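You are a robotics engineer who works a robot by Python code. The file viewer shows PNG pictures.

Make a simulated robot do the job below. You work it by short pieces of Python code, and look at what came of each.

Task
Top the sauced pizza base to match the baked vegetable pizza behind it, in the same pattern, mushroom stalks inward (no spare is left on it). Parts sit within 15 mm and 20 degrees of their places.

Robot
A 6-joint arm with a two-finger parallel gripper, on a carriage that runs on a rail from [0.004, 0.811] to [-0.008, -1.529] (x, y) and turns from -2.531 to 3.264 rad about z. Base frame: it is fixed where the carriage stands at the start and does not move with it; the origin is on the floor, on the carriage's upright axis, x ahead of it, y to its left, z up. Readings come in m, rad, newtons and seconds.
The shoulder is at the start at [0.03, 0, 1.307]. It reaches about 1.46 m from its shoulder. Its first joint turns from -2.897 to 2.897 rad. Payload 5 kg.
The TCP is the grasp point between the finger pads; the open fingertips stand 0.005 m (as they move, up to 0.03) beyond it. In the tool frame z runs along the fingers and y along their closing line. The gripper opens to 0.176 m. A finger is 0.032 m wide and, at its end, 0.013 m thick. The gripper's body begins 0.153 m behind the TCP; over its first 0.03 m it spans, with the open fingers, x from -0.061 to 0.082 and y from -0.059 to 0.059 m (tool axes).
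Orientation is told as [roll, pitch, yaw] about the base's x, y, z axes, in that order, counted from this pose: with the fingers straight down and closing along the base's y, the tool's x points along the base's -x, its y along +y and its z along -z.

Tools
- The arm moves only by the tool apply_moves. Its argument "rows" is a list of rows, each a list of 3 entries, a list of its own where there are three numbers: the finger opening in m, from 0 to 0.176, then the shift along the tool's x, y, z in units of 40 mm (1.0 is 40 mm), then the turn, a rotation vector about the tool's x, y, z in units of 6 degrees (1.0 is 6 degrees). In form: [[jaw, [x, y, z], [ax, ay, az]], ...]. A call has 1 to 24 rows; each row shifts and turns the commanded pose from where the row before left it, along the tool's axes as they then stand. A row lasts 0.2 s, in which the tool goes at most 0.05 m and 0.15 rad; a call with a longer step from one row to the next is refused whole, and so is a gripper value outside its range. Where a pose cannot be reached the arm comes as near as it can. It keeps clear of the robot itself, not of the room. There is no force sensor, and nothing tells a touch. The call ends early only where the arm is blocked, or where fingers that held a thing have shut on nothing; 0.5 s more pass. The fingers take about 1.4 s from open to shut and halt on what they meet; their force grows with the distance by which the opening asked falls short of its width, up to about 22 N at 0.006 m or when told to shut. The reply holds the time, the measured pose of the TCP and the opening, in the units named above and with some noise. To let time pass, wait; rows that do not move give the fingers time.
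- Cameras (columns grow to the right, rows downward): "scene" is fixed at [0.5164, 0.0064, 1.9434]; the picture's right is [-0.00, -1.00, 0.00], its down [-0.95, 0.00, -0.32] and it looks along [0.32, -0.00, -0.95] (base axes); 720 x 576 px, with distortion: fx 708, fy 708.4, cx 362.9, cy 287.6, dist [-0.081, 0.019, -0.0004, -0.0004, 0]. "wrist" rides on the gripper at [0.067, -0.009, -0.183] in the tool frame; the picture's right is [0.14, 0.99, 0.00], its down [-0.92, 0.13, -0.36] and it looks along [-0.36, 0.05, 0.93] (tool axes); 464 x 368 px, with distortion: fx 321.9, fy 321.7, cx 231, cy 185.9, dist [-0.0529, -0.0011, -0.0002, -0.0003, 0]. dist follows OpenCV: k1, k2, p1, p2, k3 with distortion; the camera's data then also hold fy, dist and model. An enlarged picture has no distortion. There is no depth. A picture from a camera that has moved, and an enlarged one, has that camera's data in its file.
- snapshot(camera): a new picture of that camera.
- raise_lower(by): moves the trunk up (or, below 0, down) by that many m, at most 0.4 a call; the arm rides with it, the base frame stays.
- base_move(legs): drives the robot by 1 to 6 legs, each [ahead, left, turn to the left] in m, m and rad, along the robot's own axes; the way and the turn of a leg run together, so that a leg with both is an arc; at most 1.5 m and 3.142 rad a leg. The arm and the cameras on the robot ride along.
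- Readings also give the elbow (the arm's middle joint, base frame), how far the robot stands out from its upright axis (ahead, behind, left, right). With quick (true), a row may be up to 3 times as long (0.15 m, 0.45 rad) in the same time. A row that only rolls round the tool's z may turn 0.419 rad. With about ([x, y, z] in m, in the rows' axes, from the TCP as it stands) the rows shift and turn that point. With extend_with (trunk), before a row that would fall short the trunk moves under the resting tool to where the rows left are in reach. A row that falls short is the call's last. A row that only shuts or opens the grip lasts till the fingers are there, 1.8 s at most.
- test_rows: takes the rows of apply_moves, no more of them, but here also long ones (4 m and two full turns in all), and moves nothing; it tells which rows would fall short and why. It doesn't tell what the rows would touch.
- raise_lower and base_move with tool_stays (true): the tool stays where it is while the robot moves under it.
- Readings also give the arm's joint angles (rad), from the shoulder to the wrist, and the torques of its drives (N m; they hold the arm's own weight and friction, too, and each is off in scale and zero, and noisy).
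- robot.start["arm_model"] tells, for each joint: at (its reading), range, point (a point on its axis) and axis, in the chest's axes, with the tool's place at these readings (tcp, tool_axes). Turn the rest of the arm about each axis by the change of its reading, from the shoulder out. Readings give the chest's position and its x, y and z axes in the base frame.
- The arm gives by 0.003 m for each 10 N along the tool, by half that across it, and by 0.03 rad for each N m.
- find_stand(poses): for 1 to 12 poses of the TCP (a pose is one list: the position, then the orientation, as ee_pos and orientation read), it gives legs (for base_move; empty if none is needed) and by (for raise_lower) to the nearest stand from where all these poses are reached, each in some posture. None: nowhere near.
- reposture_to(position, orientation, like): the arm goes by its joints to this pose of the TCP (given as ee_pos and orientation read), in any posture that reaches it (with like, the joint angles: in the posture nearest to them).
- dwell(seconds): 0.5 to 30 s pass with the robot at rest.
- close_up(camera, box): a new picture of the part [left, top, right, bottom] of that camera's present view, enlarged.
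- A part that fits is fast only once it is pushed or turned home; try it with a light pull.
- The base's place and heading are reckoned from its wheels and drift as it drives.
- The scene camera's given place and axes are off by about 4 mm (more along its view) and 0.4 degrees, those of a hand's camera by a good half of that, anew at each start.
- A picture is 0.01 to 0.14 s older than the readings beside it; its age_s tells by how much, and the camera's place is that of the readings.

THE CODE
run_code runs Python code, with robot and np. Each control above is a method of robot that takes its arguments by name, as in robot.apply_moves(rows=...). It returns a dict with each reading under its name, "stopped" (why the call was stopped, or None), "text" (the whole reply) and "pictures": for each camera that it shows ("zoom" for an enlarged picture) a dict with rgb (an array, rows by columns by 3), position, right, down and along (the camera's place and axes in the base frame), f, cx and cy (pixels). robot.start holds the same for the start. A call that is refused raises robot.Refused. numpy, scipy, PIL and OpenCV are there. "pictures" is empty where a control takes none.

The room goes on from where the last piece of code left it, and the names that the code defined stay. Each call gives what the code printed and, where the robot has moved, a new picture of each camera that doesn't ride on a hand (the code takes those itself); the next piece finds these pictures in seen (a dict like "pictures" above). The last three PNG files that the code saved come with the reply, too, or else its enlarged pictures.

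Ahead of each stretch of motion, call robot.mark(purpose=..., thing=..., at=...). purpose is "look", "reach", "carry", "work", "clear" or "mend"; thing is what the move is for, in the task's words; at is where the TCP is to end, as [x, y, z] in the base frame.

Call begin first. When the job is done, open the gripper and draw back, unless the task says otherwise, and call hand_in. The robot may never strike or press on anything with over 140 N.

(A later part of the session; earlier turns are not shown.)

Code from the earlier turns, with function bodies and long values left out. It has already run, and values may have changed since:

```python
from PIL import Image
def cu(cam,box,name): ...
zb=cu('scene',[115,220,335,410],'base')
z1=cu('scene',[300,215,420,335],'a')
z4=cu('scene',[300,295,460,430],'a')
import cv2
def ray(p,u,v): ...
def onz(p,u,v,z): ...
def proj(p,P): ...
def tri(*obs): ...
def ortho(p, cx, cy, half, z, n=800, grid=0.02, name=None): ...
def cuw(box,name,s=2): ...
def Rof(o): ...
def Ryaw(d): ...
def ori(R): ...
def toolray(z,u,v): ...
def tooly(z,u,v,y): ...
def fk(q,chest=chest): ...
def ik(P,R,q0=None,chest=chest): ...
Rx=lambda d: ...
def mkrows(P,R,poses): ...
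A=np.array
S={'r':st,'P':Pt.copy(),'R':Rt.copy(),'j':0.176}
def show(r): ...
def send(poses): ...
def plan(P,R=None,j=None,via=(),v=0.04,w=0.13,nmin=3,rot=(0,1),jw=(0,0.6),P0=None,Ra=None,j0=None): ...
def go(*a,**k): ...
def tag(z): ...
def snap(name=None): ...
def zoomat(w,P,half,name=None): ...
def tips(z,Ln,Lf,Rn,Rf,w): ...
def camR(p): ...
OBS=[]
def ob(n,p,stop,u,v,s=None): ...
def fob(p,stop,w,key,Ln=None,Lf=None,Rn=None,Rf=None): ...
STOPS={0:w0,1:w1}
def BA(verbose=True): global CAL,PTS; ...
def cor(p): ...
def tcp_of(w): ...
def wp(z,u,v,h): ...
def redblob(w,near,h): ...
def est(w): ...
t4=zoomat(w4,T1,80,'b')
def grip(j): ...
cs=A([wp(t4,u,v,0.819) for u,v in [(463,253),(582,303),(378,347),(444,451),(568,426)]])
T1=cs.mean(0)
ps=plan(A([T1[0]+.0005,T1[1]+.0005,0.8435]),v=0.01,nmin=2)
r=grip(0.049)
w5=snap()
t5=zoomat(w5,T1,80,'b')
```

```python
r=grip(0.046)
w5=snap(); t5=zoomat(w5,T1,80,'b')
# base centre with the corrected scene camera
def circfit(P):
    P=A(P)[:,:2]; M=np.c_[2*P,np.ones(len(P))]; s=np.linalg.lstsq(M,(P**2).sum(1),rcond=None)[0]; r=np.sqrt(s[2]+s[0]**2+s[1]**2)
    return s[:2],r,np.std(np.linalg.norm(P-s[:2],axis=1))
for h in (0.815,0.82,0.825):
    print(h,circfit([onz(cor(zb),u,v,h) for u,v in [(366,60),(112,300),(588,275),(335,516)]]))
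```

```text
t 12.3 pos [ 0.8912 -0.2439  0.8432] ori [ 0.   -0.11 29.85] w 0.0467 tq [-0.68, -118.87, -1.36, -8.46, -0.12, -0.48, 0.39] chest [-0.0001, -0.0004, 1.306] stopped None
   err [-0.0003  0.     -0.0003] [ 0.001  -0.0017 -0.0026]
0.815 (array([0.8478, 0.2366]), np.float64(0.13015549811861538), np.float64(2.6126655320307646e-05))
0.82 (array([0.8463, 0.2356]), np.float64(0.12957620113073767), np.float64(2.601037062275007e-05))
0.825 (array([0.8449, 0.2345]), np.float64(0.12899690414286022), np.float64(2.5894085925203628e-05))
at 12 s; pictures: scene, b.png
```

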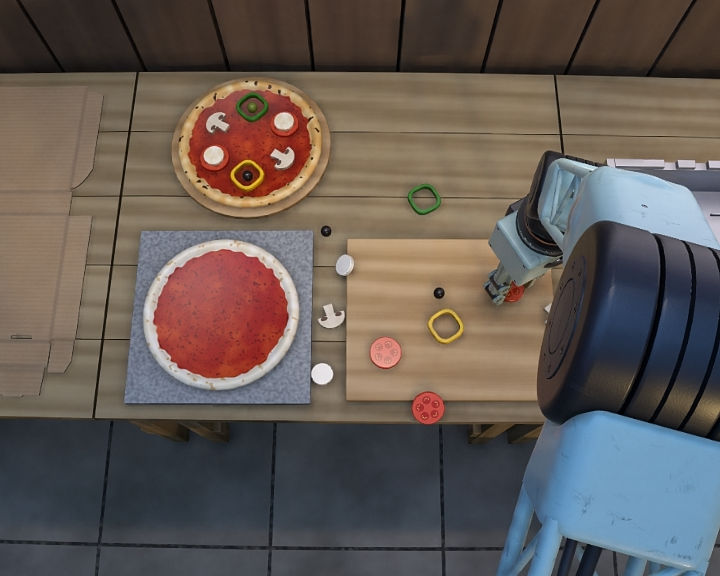

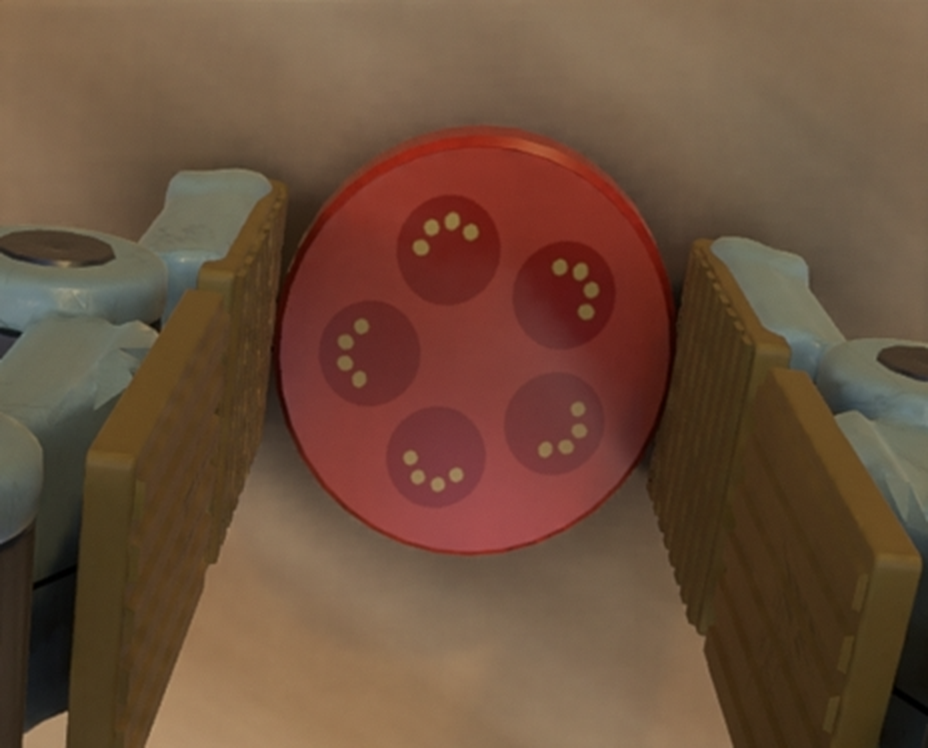

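```python
C=A([0.847,0.236]); RP=0.0705
def slot(deg,z,r=None): 
    r=RP if r is None else r
    return A([C[0]+r*np.cos(np.radians(deg)),C[1]+r*np.sin(np.radians(deg)),z])
def arc(P,R=None,j=None,h=0.935,**k):
    p=S['P']; k.setdefault('rot',(0.12,0.95)); k.setdefault('jw',(0.25,0.6))
    return plan(A(P),R,j,via=[[p[0],p[1],h],[p[0],p[1],h],[P[0],P[1],h]],**k)
robot.mark(purpose='carry',thing='tomato slice',at=slot(300,0.852).tolist())
send(arc(slot(300,0.885),h=0.92))
w6=snap('a'); t6=zoomat(w6,S['P']-[0,0,.03],80,'b'); est(w6)
```

```text
t 16.0 pos [0.8817 0.1758 0.8837] ori [-0.17  0.11 29.79] w 0.0456 tq [-0.49, -117.67, -0.85, -9.95, 0.0, -0.18, 0.42] chest [0.0, -0.0005, 1.306] stopped None
   err [-0.0005  0.0009 -0.0013] [-0.0036  0.0002 -0.0036]
cam-S [-0.0013  0.0002 -0.0013] ee-S [-0.0005  0.0009 -0.0013] fk-S [-0.0007  0.0004 -0.0021] 
  ori cam [-0.13  0.1  29.86] ee [-0.17  0.11 29.79] fk [-0.12  0.12 29.93]
at 16 s; pictures: scene, a.png, b.png
```

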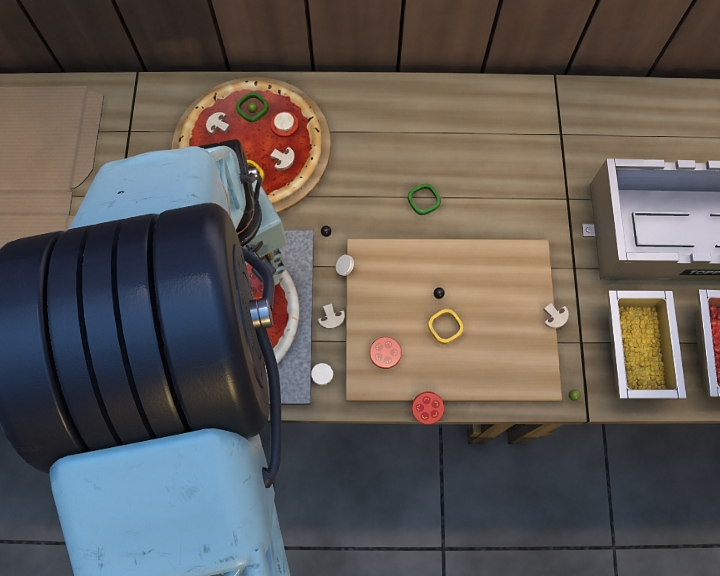

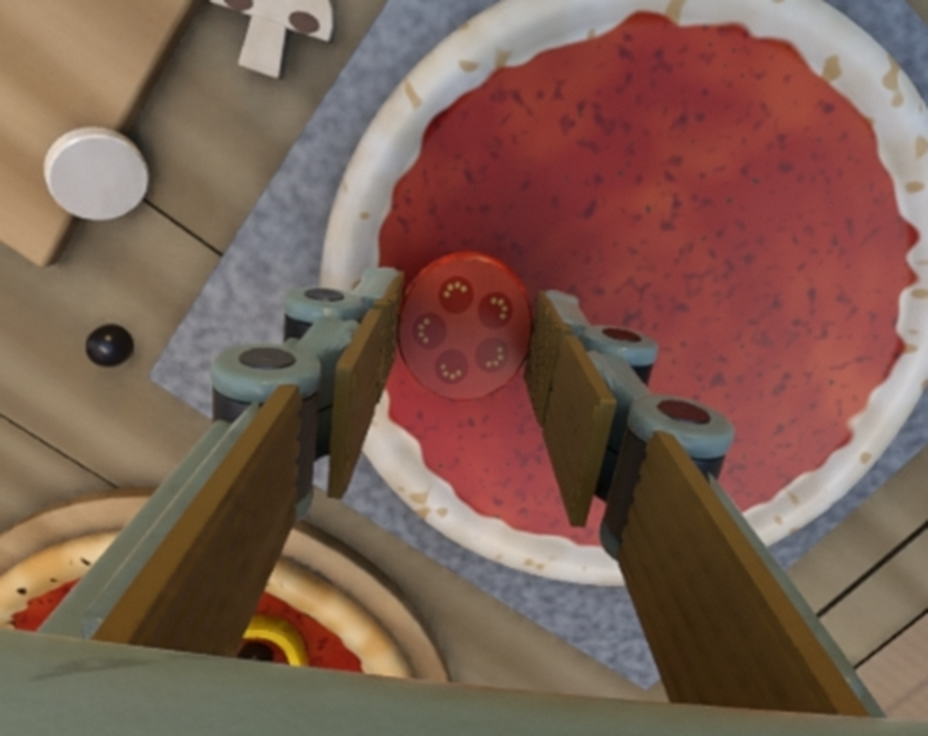

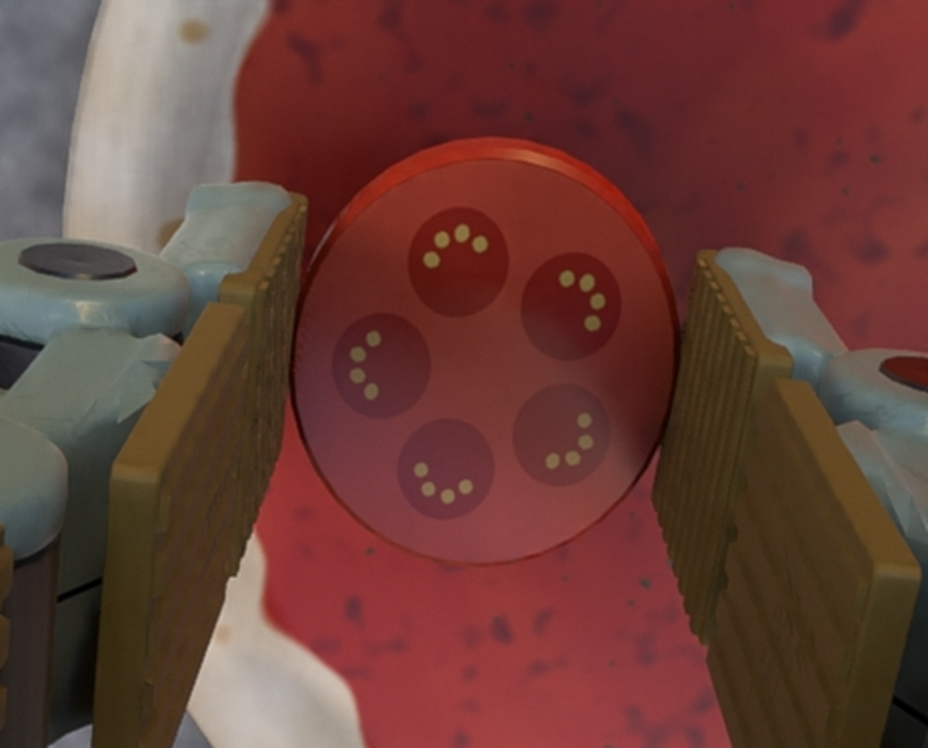

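```python
pz6=tag(cuw([240,0,464,180],None)); mz6=tag(cuw([0,40,130,200],'b')); mu6=tag(cuw([85,0,195,85],'c'))
def match(pa,sa,pb,sb,cx,cy,half,z,prefix,keep,step=0.018,thr=0.6,add=True):
    n=int(2*half/0.0004);s=2*half/n
    ca,cb=cor(pa),cor(pb)
    ims=[]
    for p in (ca,cb):
        g=ortho(p,cx,cy,half,z,n=n,grid=0)[0][...,0].astype(np.float32); valid=g>0
        g=np.log(g+10); g=cv2.GaussianBlur(g,(0,0),1.2)-cv2.GaussianBlur(g,(0,0),7); ims.append((g,valid))
    out=[];h=22;m=16
    for i in range(h+m,n-h-m,int(step/s)):
        for j in range(h+m,n-h-m,int(step/s)):
            P=A([cx+half-(i+.5)*s,cy+half-(j+.5)*s,z])
            if not keep(P) or not ims[0][1][i-h-8:i+h+9,j-h-8:j+h+9].all() or not ims[1][1][i-h-m:i+h+m+1,j-h-m:j+h+m+1].all(): continue
            c=cv2.matchTemplate(ims[1][0][i-h-m:i+h+m+1,j-h-m:j+h+m+1],ims[0][0][i-h:i+h+1,j-h:j+h+1],cv2.TM_CCOEFF_NORMED)
            a,b=np.unravel_index(c.argmax(),c.shape)
            if c.max()<thr or a in(0,2*m) or b in (0,2*m): continue
            da=.5*(c[a-1,b]-c[a+1,b])/(c[a-1,b]-2*c[a,b]+c[a+1,b]);db=.5*(c[a,b-1]-c[a,b+1])/(c[a,b-1]-2*c[a,b]+c[a,b+1])
            Q=P-A([a+da-m,b+db-m,0])*s; out.append((P,Q,c.max()))
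            if add:
                nm=f'{prefix}{len(out):02d}'; OBS.append((nm,pa,sa,*proj(ca,P))); OBS.append((nm,pb,sb,*proj(cb,Q)))
    return out
STOPS[6]=w6
o=match(pz6,6,zb,None,C[0],C[1],0.13,0.82,'sauce',lambda P:np.linalg.norm(P[:2]-C)<0.092,step=0.022,thr=0.7)
print(len(o)); 
ob('olA',w6,6,109,345); ob('olA',z1,None,196,78)
ob('slabc',w6,6,151,378); ob('slabc',z1,None,134,74)
BA()
Image.fromarray(ortho(cor(w6),C[0],C[1],0.16,0.82)[1]).save('a.png')
```

```text
20
cost 6.981010114091242 58 max 1.0393482174802764 cal [ 0.0007  0.0017  0.0035 -0.0062  0.0031 -0.0055 -0.0013  0.001   0.0012
 -0.0022 -0.0008  0.0012] 
sd [0.0033 0.0033 0.0023 0.0028 0.0027 0.0016 0.0006 0.0005 0.0007 0.0023
 0.0023 0.0012]
tips {'72': np.float64(0.0289), 'open': np.float64(0.0044)} 0.015644927705691848
T1 [ 0.9554 -0.2612  0.8185] [0.0007 0.0006 0.0017]
bcorner [ 0.9802 -0.3191  0.8105] [0.0008 0.0006 0.0018]
bin [ 0.8703 -0.3959  0.8634] [0.0009 0.0007 0.0016]
capL [ 0.8306 -0.2991  0.8199] [0.0008 0.0007 0.0017]
capR [ 0.8574 -0.3346  0.8205] [0.0008 0.0007 0.0017]
gill1 [ 0.8489 -0.3287  0.8208] [0.0008 0.0007 0.0017]
gill2 [ 0.8339 -0.3089  0.8203] [0.0008 0.0007 0.0017]
gring [ 1.0593 -0.1064  0.8077] [0.0009 0.0007 0.0016]
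olA [0.9971 0.066  0.8019] [0.0017 0.0007 0.0029]
olB [ 0.8814 -0.1258  0.8133] [0.0007 0.0009 0.0017]
plate1 [ 0.9906 -0.385   0.8031] [0.002  0.002  0.0062]
sauce01 [0.8318 0.2448 0.8154] [0.0007 0.0016 0.0037]
sauce02 [0.8318 0.2228 0.8156] [0.0007 0.0015 0.0041]
sauce03 [0.8318 0.2007 0.8159] [0.0007 0.0013 0.0044]
sauce04 [0.8318 0.1786 0.8166] [0.0007 0.001  0.0045]
sauce05 [0.8097 0.2669 0.8151] [0.0007 0.0016 0.003 ]
sauce06 [0.8098 0.2449 0.8152] [0.0007 0.0015 0.0033]
sauce07 [0.8098 0.2227 0.8156] [0.0007 0.0013 0.0035]
sauce08 [0.8098 0.2007 0.8158] [0.0006 0.0011 0.0036]
sauce09 [0.8099 0.1787 0.8158] [0.0006 0.0009 0.0036]
sauce10 [0.8099 0.1567 0.816 ] [0.0006 0.0007 0.0035]
sauce11 [0.7877 0.2888 0.8153] [0.0007 0.0016 0.0026]
sauce12 [0.7877 0.2669 0.8151] [0.0007 0.0015 0.0028]
sauce13 [0.7878 0.2448 0.8154] [0.0007 0.0013 0.0029]
sauce14 [0.7878 0.2228 0.8155] [0.0007 0.0012 0.003 ]
sauce15 [0.7879 0.2007 0.8158] [0.0007 0.001  0.0031]
sauce16 [0.7879 0.1787 0.8159] [0.0007 0.0008 0.0031]
sauce17 [0.7657 0.2669 0.8152] [0.0008 0.0014 0.0025]
sauce18 [0.7657 0.2448 0.8152] [0.0008 0.0012 0.0026]
sauce19 [0.7657 0.2228 0.8152] [0.0008 0.0011 0.0027]
sauce20 [0.7658 0.2007 0.8156] [0.0008 0.0009 0.0027]
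seam [ 0.9319 -0.3636  0.7994] [0.0007 0.0007 0.0016]
slabc [0.9984 0.0885 0.8031] [0.0019 0.0007 0.0033]
stalk a [ 0.8624 -0.3118  0.8206] [0.0008 0.0007 0.0017]
stalk b [ 0.8536 -0.2997  0.8193] [0.0008 0.0007 0.0017]
at 16 s; pictures: b.png, c.png, a.png
```

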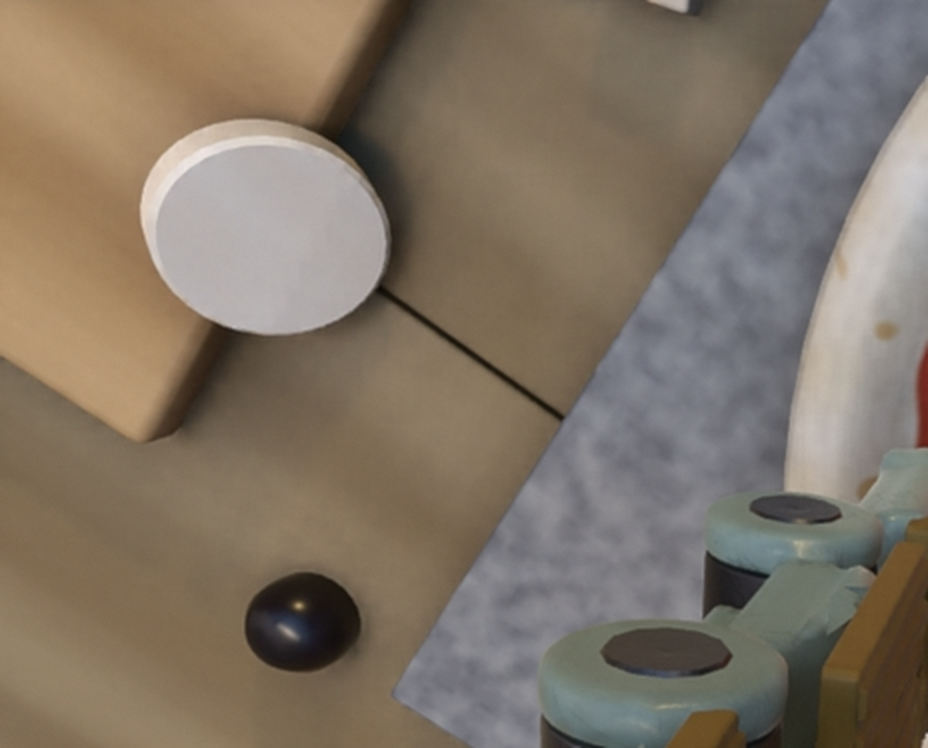

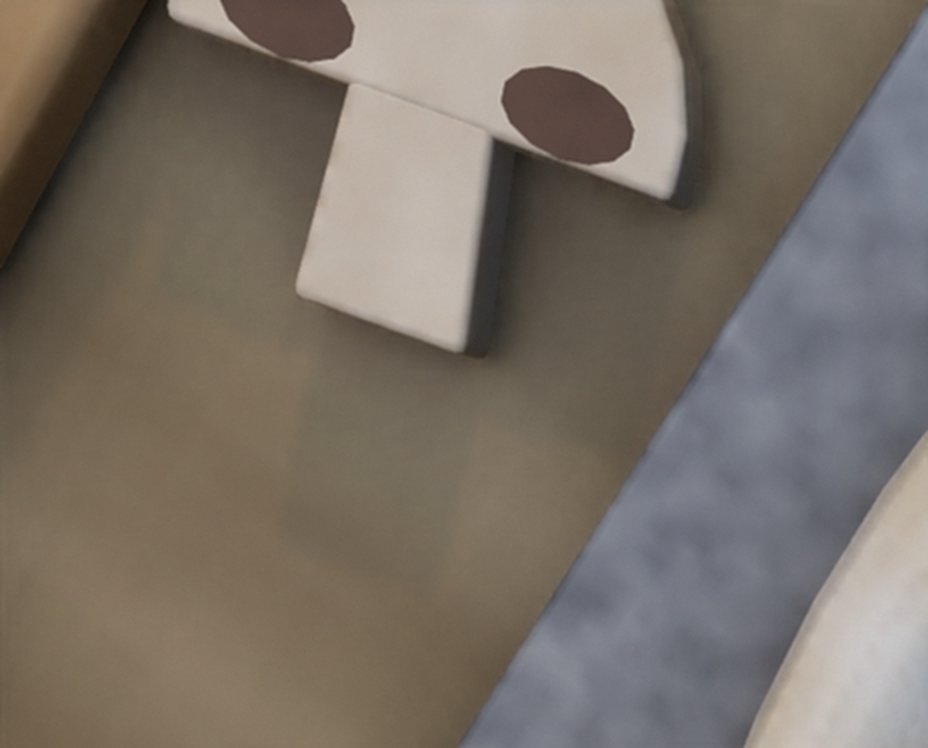

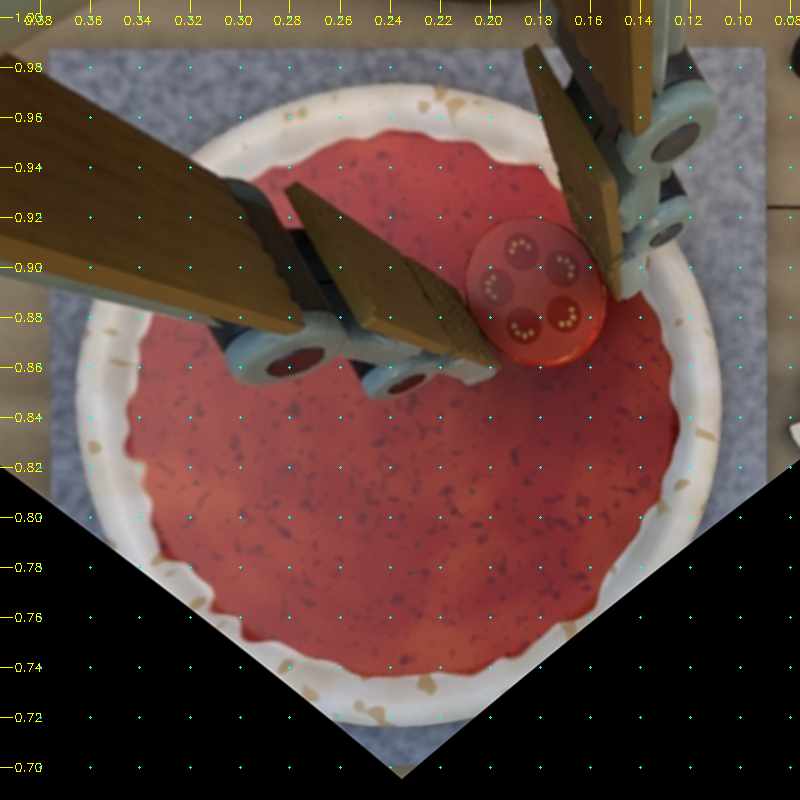

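```python
print(circfit([onz(cor(zb),u,v,0.816) for u,v in [(366,60),(112,300),(588,275),(335,516)]]))
C=A([0.8455,0.237])
robot.mark(purpose='carry',thing='tomato slice',at=slot(300,0.849).tolist())
go(slot(300,0.8492)+[0.0008,0,0],v=0.014)
w7=snap(); pz7=tag(cuw([240,0,464,180],None)); est(w7)
robot.mark(purpose='clear',thing='tomato slice',at=slot(300,0.849).tolist())
grip(0.058)
w7=snap('a'); t7=zoomat(w7,S['P']-[0,0,.03],80,'b'); est(w7); mz7=zoomat(w7,[0.935,0.035,0.815],55,'c')
```

```text
(array([0.8454, 0.2369]), np.float64(0.130090023093702), np.float64(1.5590671877744963e-05))
t 17.1 pos [0.8825 0.175  0.8494] ori [-0.06  0.   29.79] w 0.0456 tq [-0.59, -117.28, -1.2, -8.11, 0.18, -0.15, 0.28] chest [0.0, -0.0005, 1.306] stopped None
   err [ 0.0009 -0.0009  0.0002] [-0.0009 -0.0005 -0.0036]
cam-S [ 0.0003 -0.0008 -0.0003] ee-S [ 0.0009 -0.0009  0.0002] fk-S [-0.0004 -0.0013 -0.0012] 
  ori cam [ 0.05  0.05 29.78] ee [-0.06  0.   29.79] fk [ 0.09  0.11 29.76]
t 17.9 pos [0.8822 0.1754 0.8493] ori [-0.06  0.   29.79] w 0.0577 tq [-0.64, -119.24, -1.16, -8.19, -0.1, -0.2, 0.4] chest [0.0001, -0.0005, 1.306] stopped None
   err [ 0.0006 -0.0005  0.0001] [-0.0009 -0.0005 -0.0036]
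cam-S [ 0.     -0.0004 -0.0004] ee-S [ 0.0006 -0.0005  0.0001] fk-S [ 0.0011 -0.001   0.0003] 
  ori cam [ 0.03 -0.01 29.78] ee [-0.06  0.   29.79] fk [ 0.   -0.16 29.76]
at 18 s; pictures: scene, a.png, b.png, c.png
```

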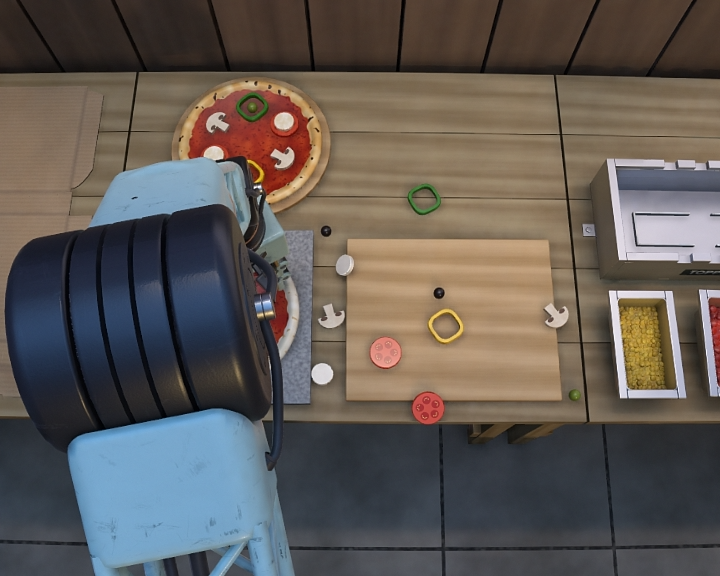

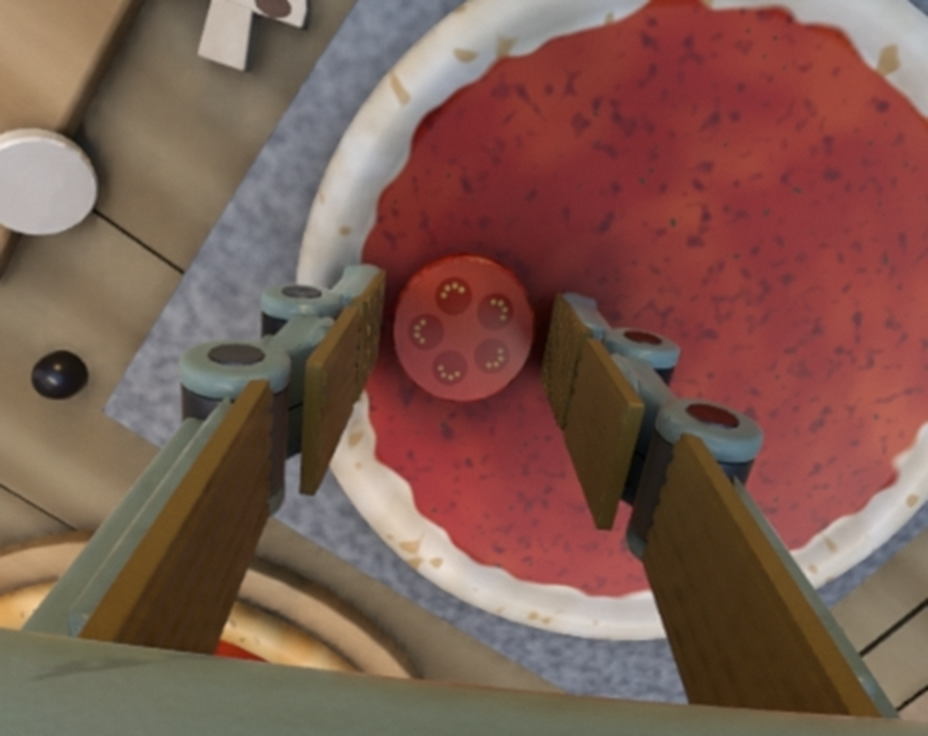

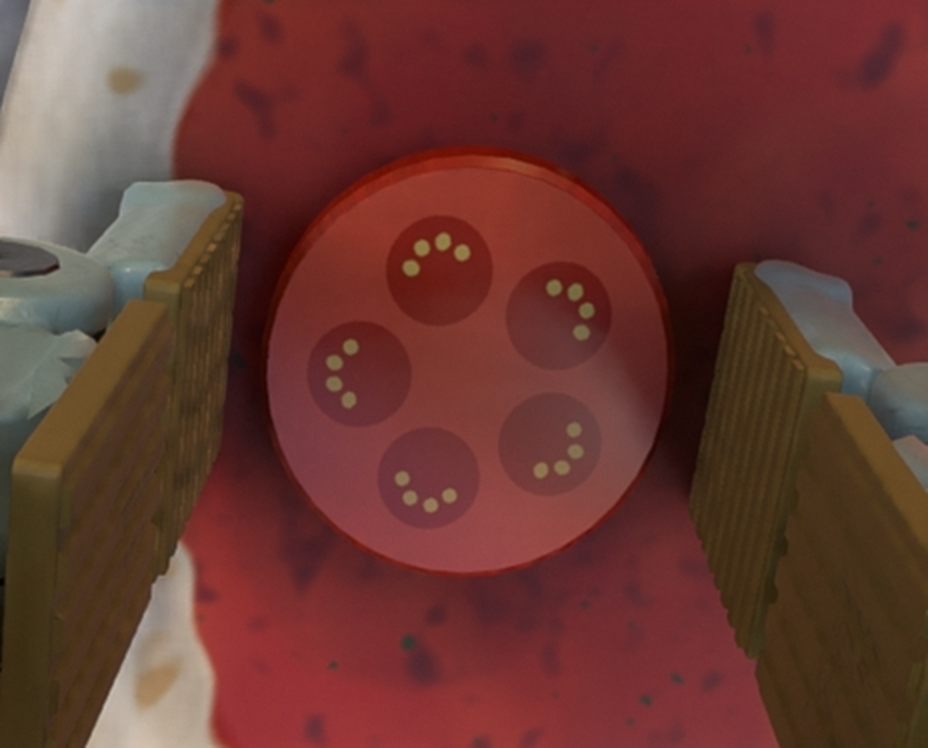

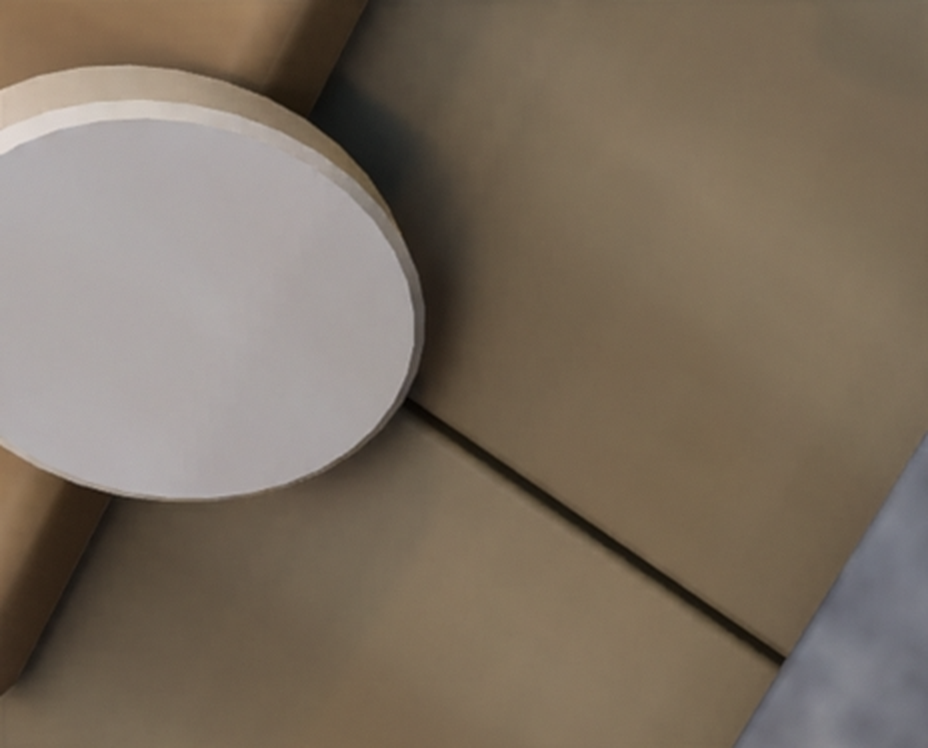

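```python
pz7=tag(cuw([240,0,464,180],None)); oa7=zoomat(w7,PTS['olA'],40,'c')
STOPS[7]=w7
o=match(pz6,6,pz7,7,C[0],C[1],0.13,0.8155,'sauceb',lambda P:np.linalg.norm(P[:2]-C)<0.092,step=0.035,thr=0.7)
ob('olA',w7,7,59,374); ob('slabc',w7,7,104,410)
BA(['sauceb','ol','slab','bcorner','seam'])
T2=onz(cor(z4),384,244,0.8185); print(T2)
robot.mark(purpose='reach',thing='second tomato slice',at=[T2[0],T2[1],0.843])
send(arc([T2[0],T2[1],0.865],j=0.07,h=0.91))
w8=snap('a'); t8=zoomat(w8,T2,80,'b'); est(w8)
```

```text
cost 10.901469648289876 68 max 1.7127741556669447 cal [ 0.0007  0.0013  0.0042 -0.0063  0.0032 -0.0048 -0.0012  0.0009  0.0012
 -0.0025 -0.0013  0.001 ] 
sd [0.0033 0.0032 0.0023 0.0027 0.0027 0.0016 0.0006 0.0005 0.0007 0.0023
 0.0023 0.0012]
tips {'72': np.float64(0.0288), 'open': np.float64(0.0044)} 0.015646422346092793
bcorner [ 0.9803 -0.3191  0.8105] [0.0008 0.0006 0.0018]
olA [0.9969 0.0656 0.8031] [0.0015 0.0007 0.0024]
olB [ 0.8815 -0.126   0.8134] [0.0007 0.0009 0.0017]
sauceb01 [0.8221 0.2089 0.8256] [0.0007 0.0048 0.014 ]
sauceb02 [0.8222 0.1748 0.8297] [0.0009 0.0044 0.0235]
sauceb03 [0.7882 0.2779 0.822 ] [0.0017 0.0056 0.0088]
sauceb04 [0.7883 0.2437 0.8227] [0.002  0.005  0.0102]
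sauceb05 [0.7886 0.2094 0.8243] [0.0024 0.0043 0.0128]
sauceb06 [0.7887 0.1757 0.8252] [0.0033 0.0033 0.0175]
seam [ 0.932  -0.3637  0.7994] [0.0007 0.0007 0.0016]
slabc [0.9971 0.0879 0.8066] [0.0017 0.0006 0.0027]
[ 0.779  -0.0359  0.8185]
t 20.6 pos [ 0.7781 -0.0355  0.8646] ori [ 0.06 -0.29 29.91] w 0.0699 tq [-1.16, -108.51, -1.35, -5.61, 0.2, -0.21, 0.17] chest [0.0003, -0.0004, 1.306] stopped None
   err [-0.0009  0.0004 -0.0004] [ 0.0034 -0.0038 -0.0016]
cam-S [-0.0013  0.0013 -0.0001] ee-S [-0.0009  0.0004 -0.0004] fk-S [0.0004 0.0016 0.0005] 
  ori cam [ 0.07 -0.17 29.95] ee [ 0.06 -0.29 29.91] fk [ 0.03 -0.27 29.94]
at 21 s; pictures: scene, c.png, a.png, b.png
```

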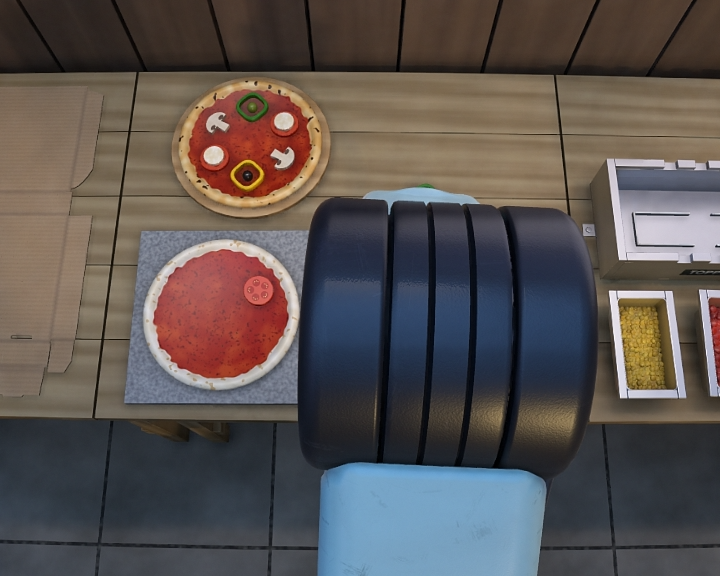

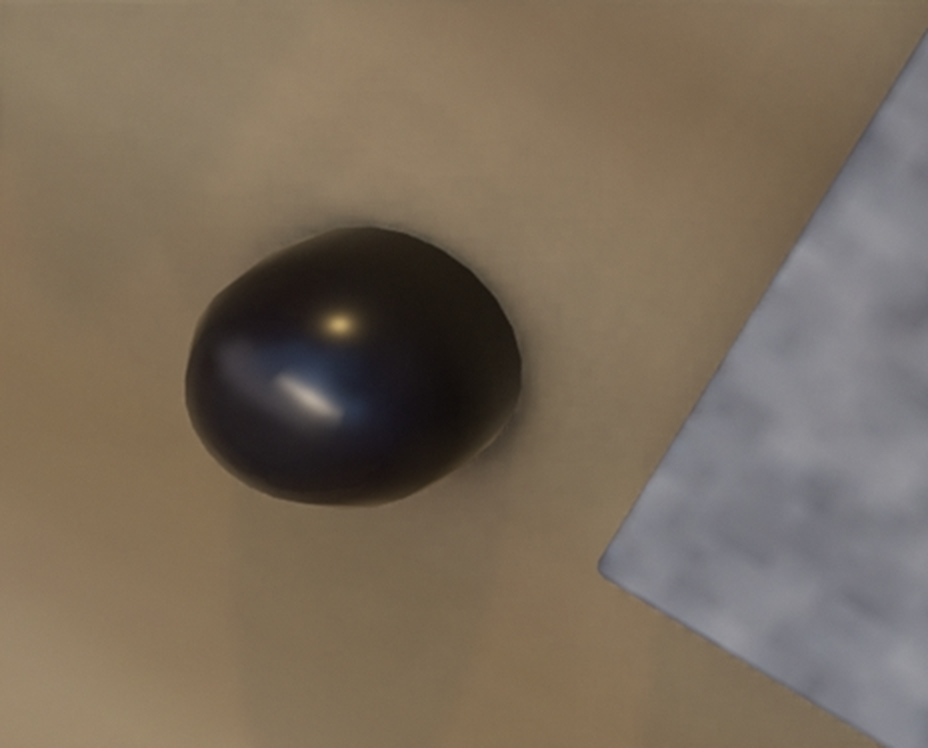

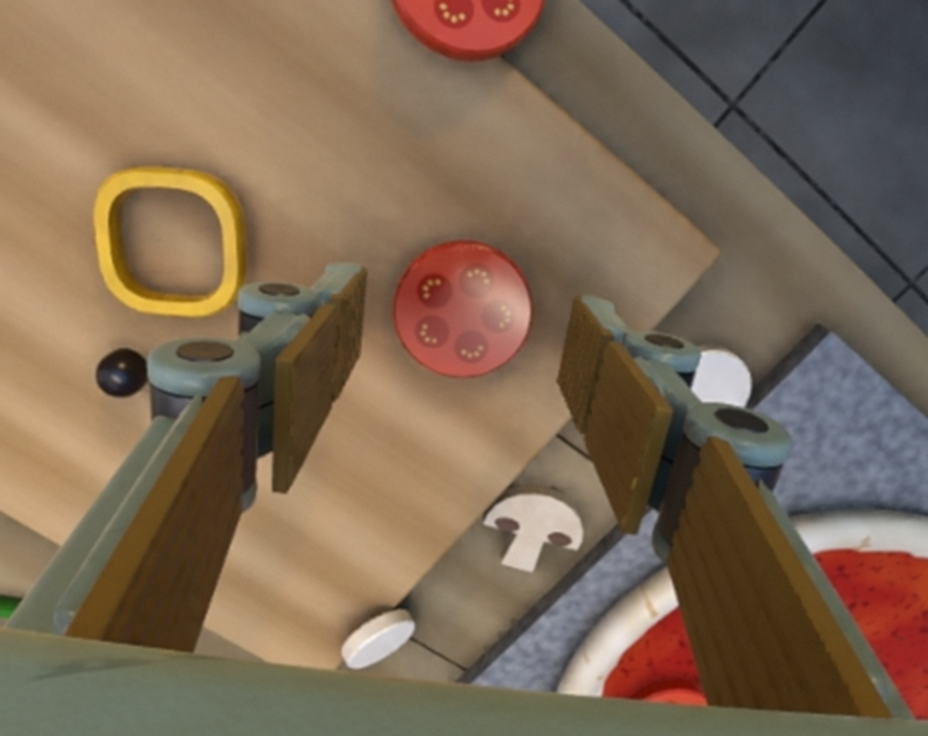

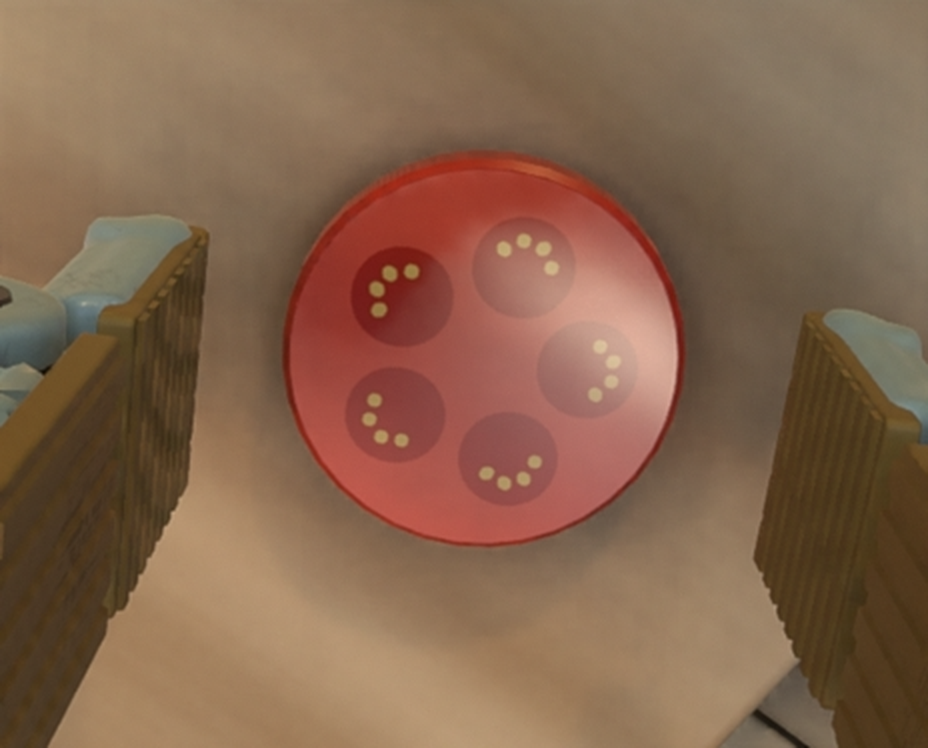

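```python
cs=A([wp(t8,u,v,0.8185) for u,v in [(402,296),(524,267),(587,369),(508,459),(395,414)]]); T2=cs.mean(0); print(T2,np.linalg.norm(cs-T2,axis=1),'dia',np.linalg.norm(wp(t8,283,352,.817)-wp(t8,686,352,.817)))
mz8=zoomat(w8,[0.933,0.033,0.815],40,'a'); mu8=zoomat(w8,[0.845,0.058,0.808],55,'b'); ob8=zoomat(w8,[0.85,-0.13,0.815],85,'c'); sl8=zoomat(w8,[0.72,0.06,0.808],60,None)
```

```text
[ 0.7786 -0.035   0.8185] [0.0134 0.0134 0.0134 0.0136 0.0134] dia 0.05188306288947944
at 21 s; pictures: a.png, b.png, c.png
```

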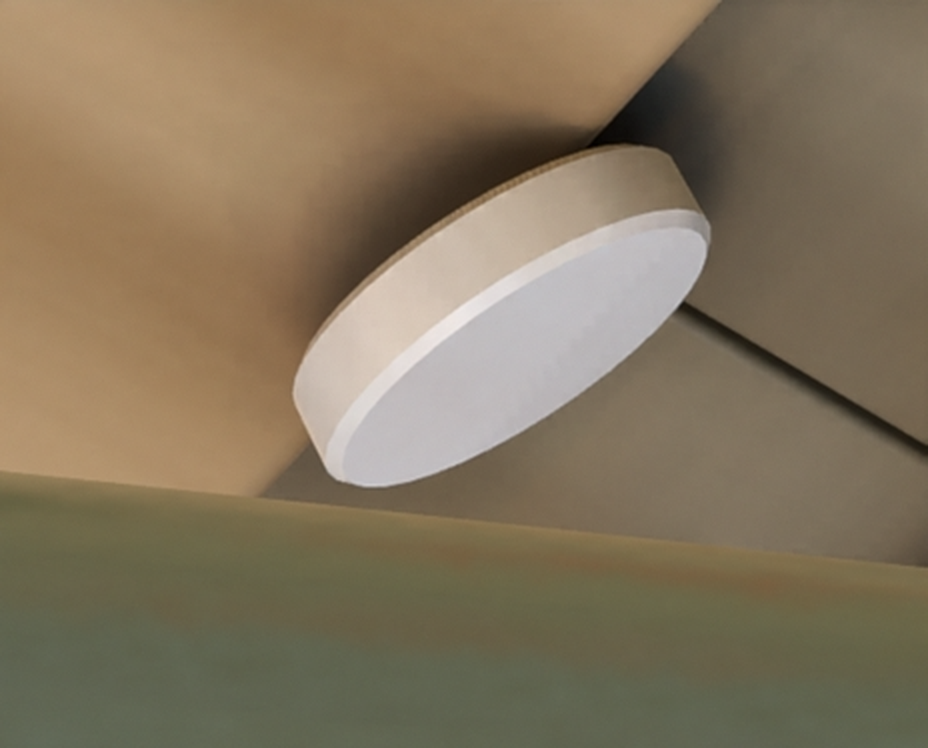

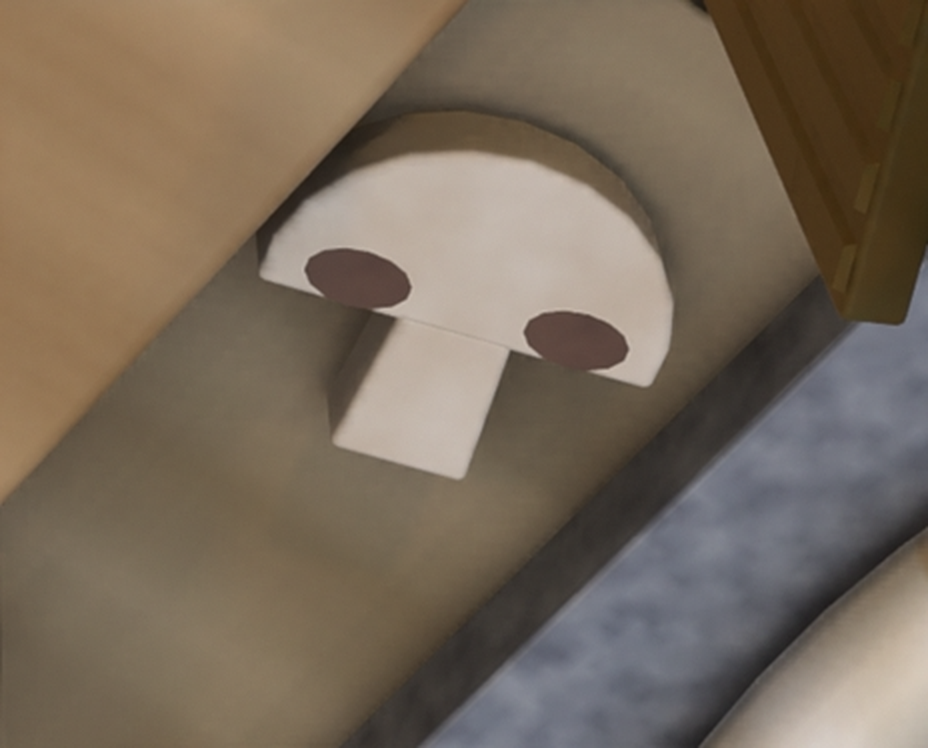

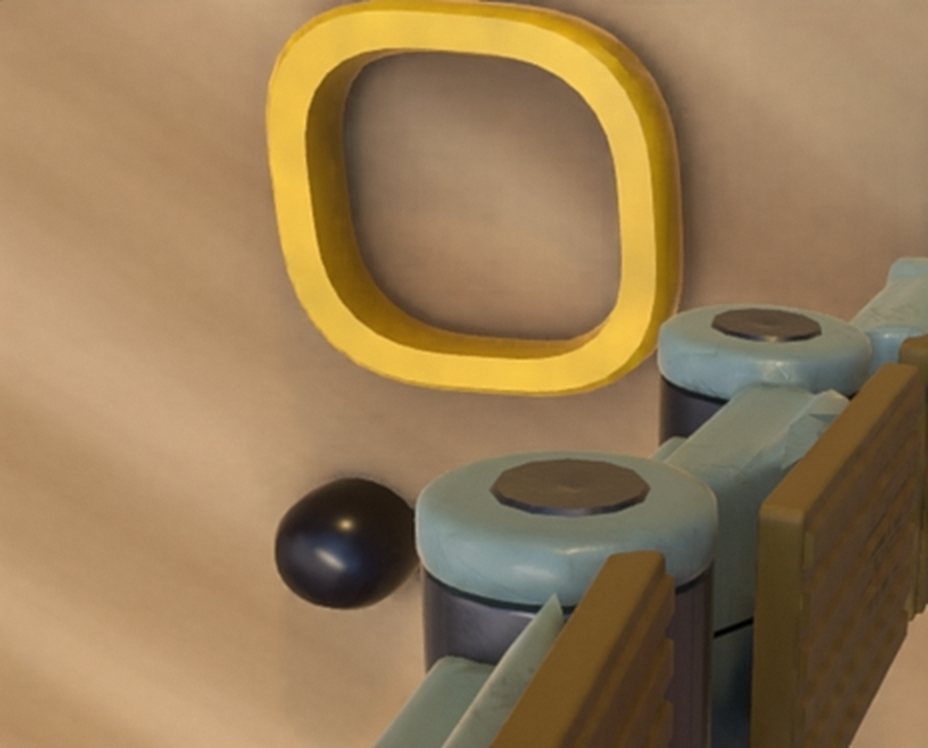

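```python
robot.mark(purpose='reach',thing='second tomato slice',at=[T2[0],T2[1],0.843])
go(A([T2[0]+.0008,T2[1]-.0005,0.8432]),v=0.012)
w9=snap(); b,_=redblob(w9,T2,0.8185); print(b)
if np.linalg.norm(b-T2[:2])<0.004: grip(0.0495)
w9=snap(); t9=zoomat(w9,T2,80,'b'); est(w9)
```

```text
t 21.4 pos [ 0.7788 -0.0349  0.8422] ori [ 0.06 -0.06 29.91] w 0.0699 tq [-0.89, -110.02, -1.27, -6.08, -0.01, -0.07, 0.45] chest [0.0, -0.0006, 1.306] stopped None
   err [-0.0006  0.0006 -0.001 ] [ 0.0014 -0.0004 -0.0016]
[ 0.7799 -0.0414]
cam-S [-0.0018 -0.0015 -0.0007] ee-S [-0.0006  0.0006 -0.001 ] fk-S [-0.0011  0.0007 -0.0014] 
  ori cam [ 0.02  0.06 29.85] ee [ 0.06 -0.06 29.91] fk [ 0.05 -0.01 30.04]
at 21 s; pictures: scene, b.png
```

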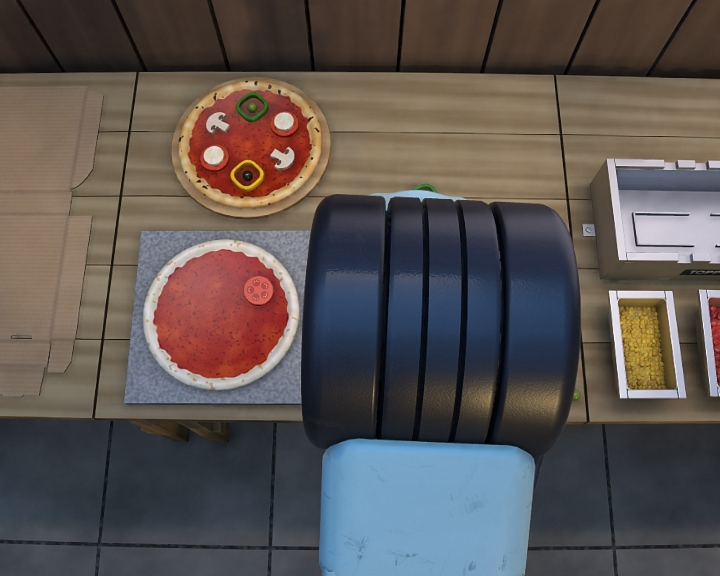

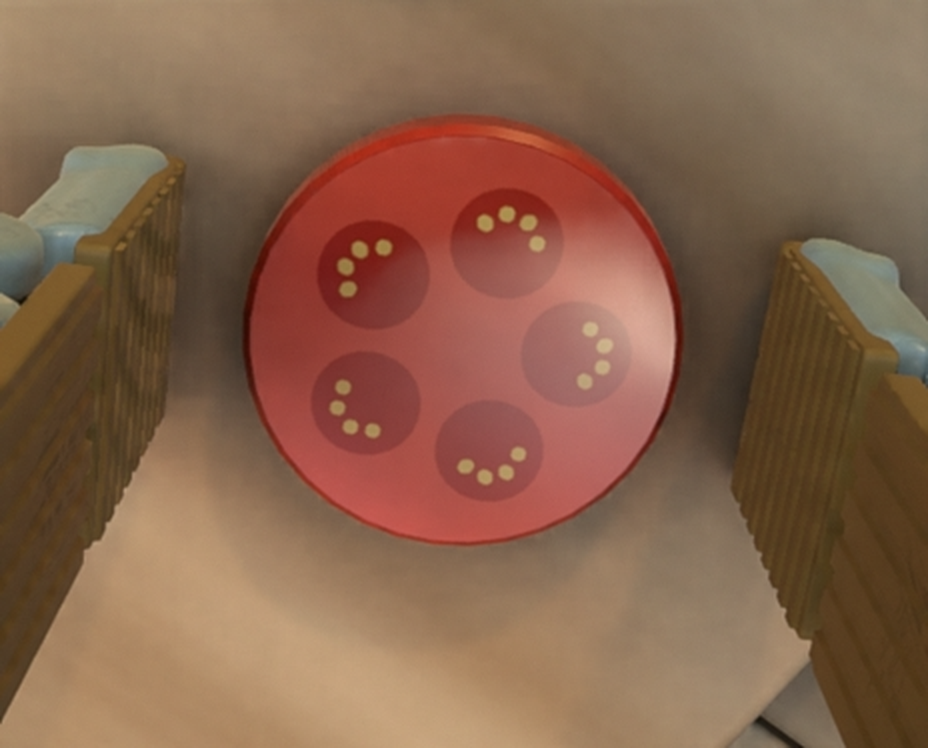

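```python
grip(0.0495)
w9=snap(); t9=zoomat(w9,T2,80,'b'); est(w9)
```

```text
t 22.2 pos [ 0.7789 -0.0349  0.8426] ori [ 0.   -0.17 29.91] w 0.05 tq [-0.95, -108.62, -1.44, -5.43, -0.08, -0.43, 0.45] chest [0.0001, -0.0005, 1.306] stopped None
   err [-0.0005  0.0006 -0.0006] [ 0.0015 -0.0026 -0.0016]
cam-S [-0.0016 -0.0015 -0.0003] ee-S [-0.0005  0.0006 -0.0006] fk-S [-0.0007 -0.0007 -0.0001] 
  ori cam [ 0.01  0.   29.85] ee [ 0.   -0.17 29.91] fk [ 0.01 -0.12 29.81]
at 22 s; pictures: scene, b.png
```

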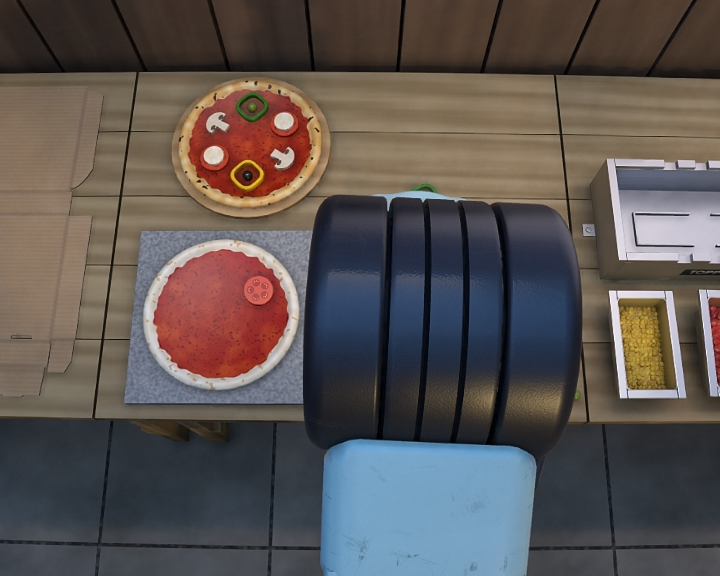

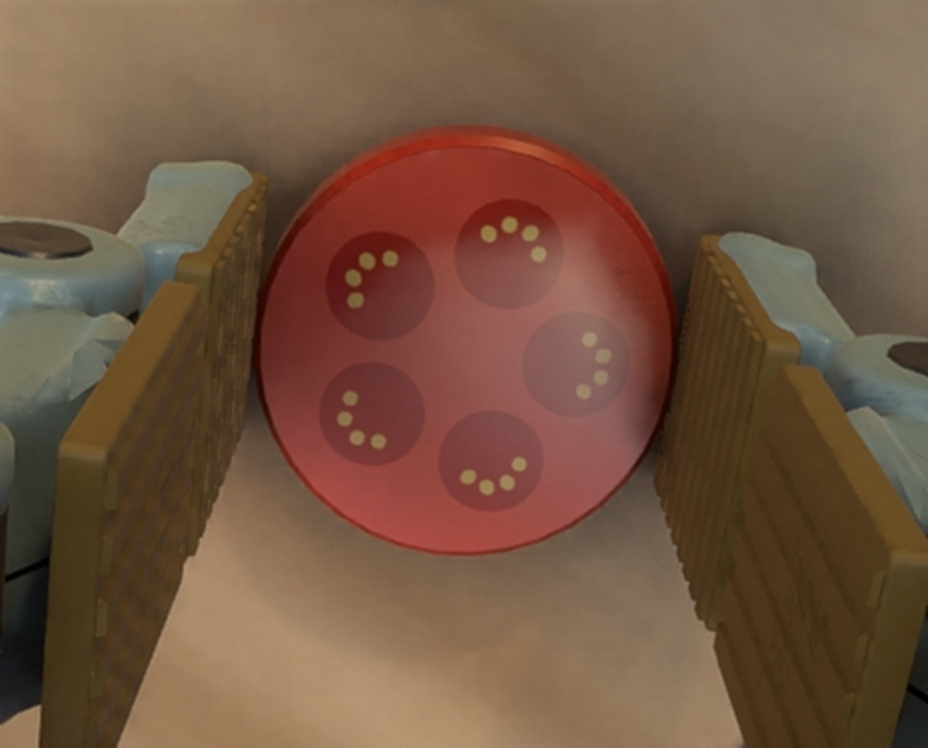

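```python
def arc2(P,R=None,j=None,h=0.915,**k):
    p=S['P']; k.setdefault('rot',(0.18,0.85)); k.setdefault('jw',(0.25,0.6))
    return plan(A(P),R,j,via=[[p[0],p[1],h],[p[0],p[1],h],[P[0],P[1],h],[P[0],P[1],h]],**k)
tgt=slot(120,0.849)
robot.mark(purpose='carry',thing='second tomato slice',at=tgt.tolist())
send(arc2(tgt))
w10=snap('a'); t10=zoomat(w10,S['P']-[0,0,.03],80,'b'); est(w10)
Image.fromarray(ortho(cor(w10),C[0],C[1],0.16,0.816)[1]).save('c.png')
```

```text
t 25.5 pos [0.8096 0.2978 0.8483] ori [ 0.   -0.06 29.91] w 0.0486 tq [-0.74, -113.24, -1.04, -6.86, 0.0, 0.36, 0.36] chest [-0.0001, -0.0005, 1.306] stopped None
   err [-0.0007 -0.0003 -0.0007] [ 0.0005 -0.0009 -0.0016]
cam-S [-0.0008  0.0002  0.    ] ee-S [-0.0007 -0.0003 -0.0007] fk-S [ 0.0001  0.0002 -0.0006] 
  ori cam [ 0.05 -0.03 29.95] ee [ 0.   -0.06 29.91] fk [-0.01 -0.04 29.92]
at 26 s; pictures: scene, a.png, b.png, c.png
```

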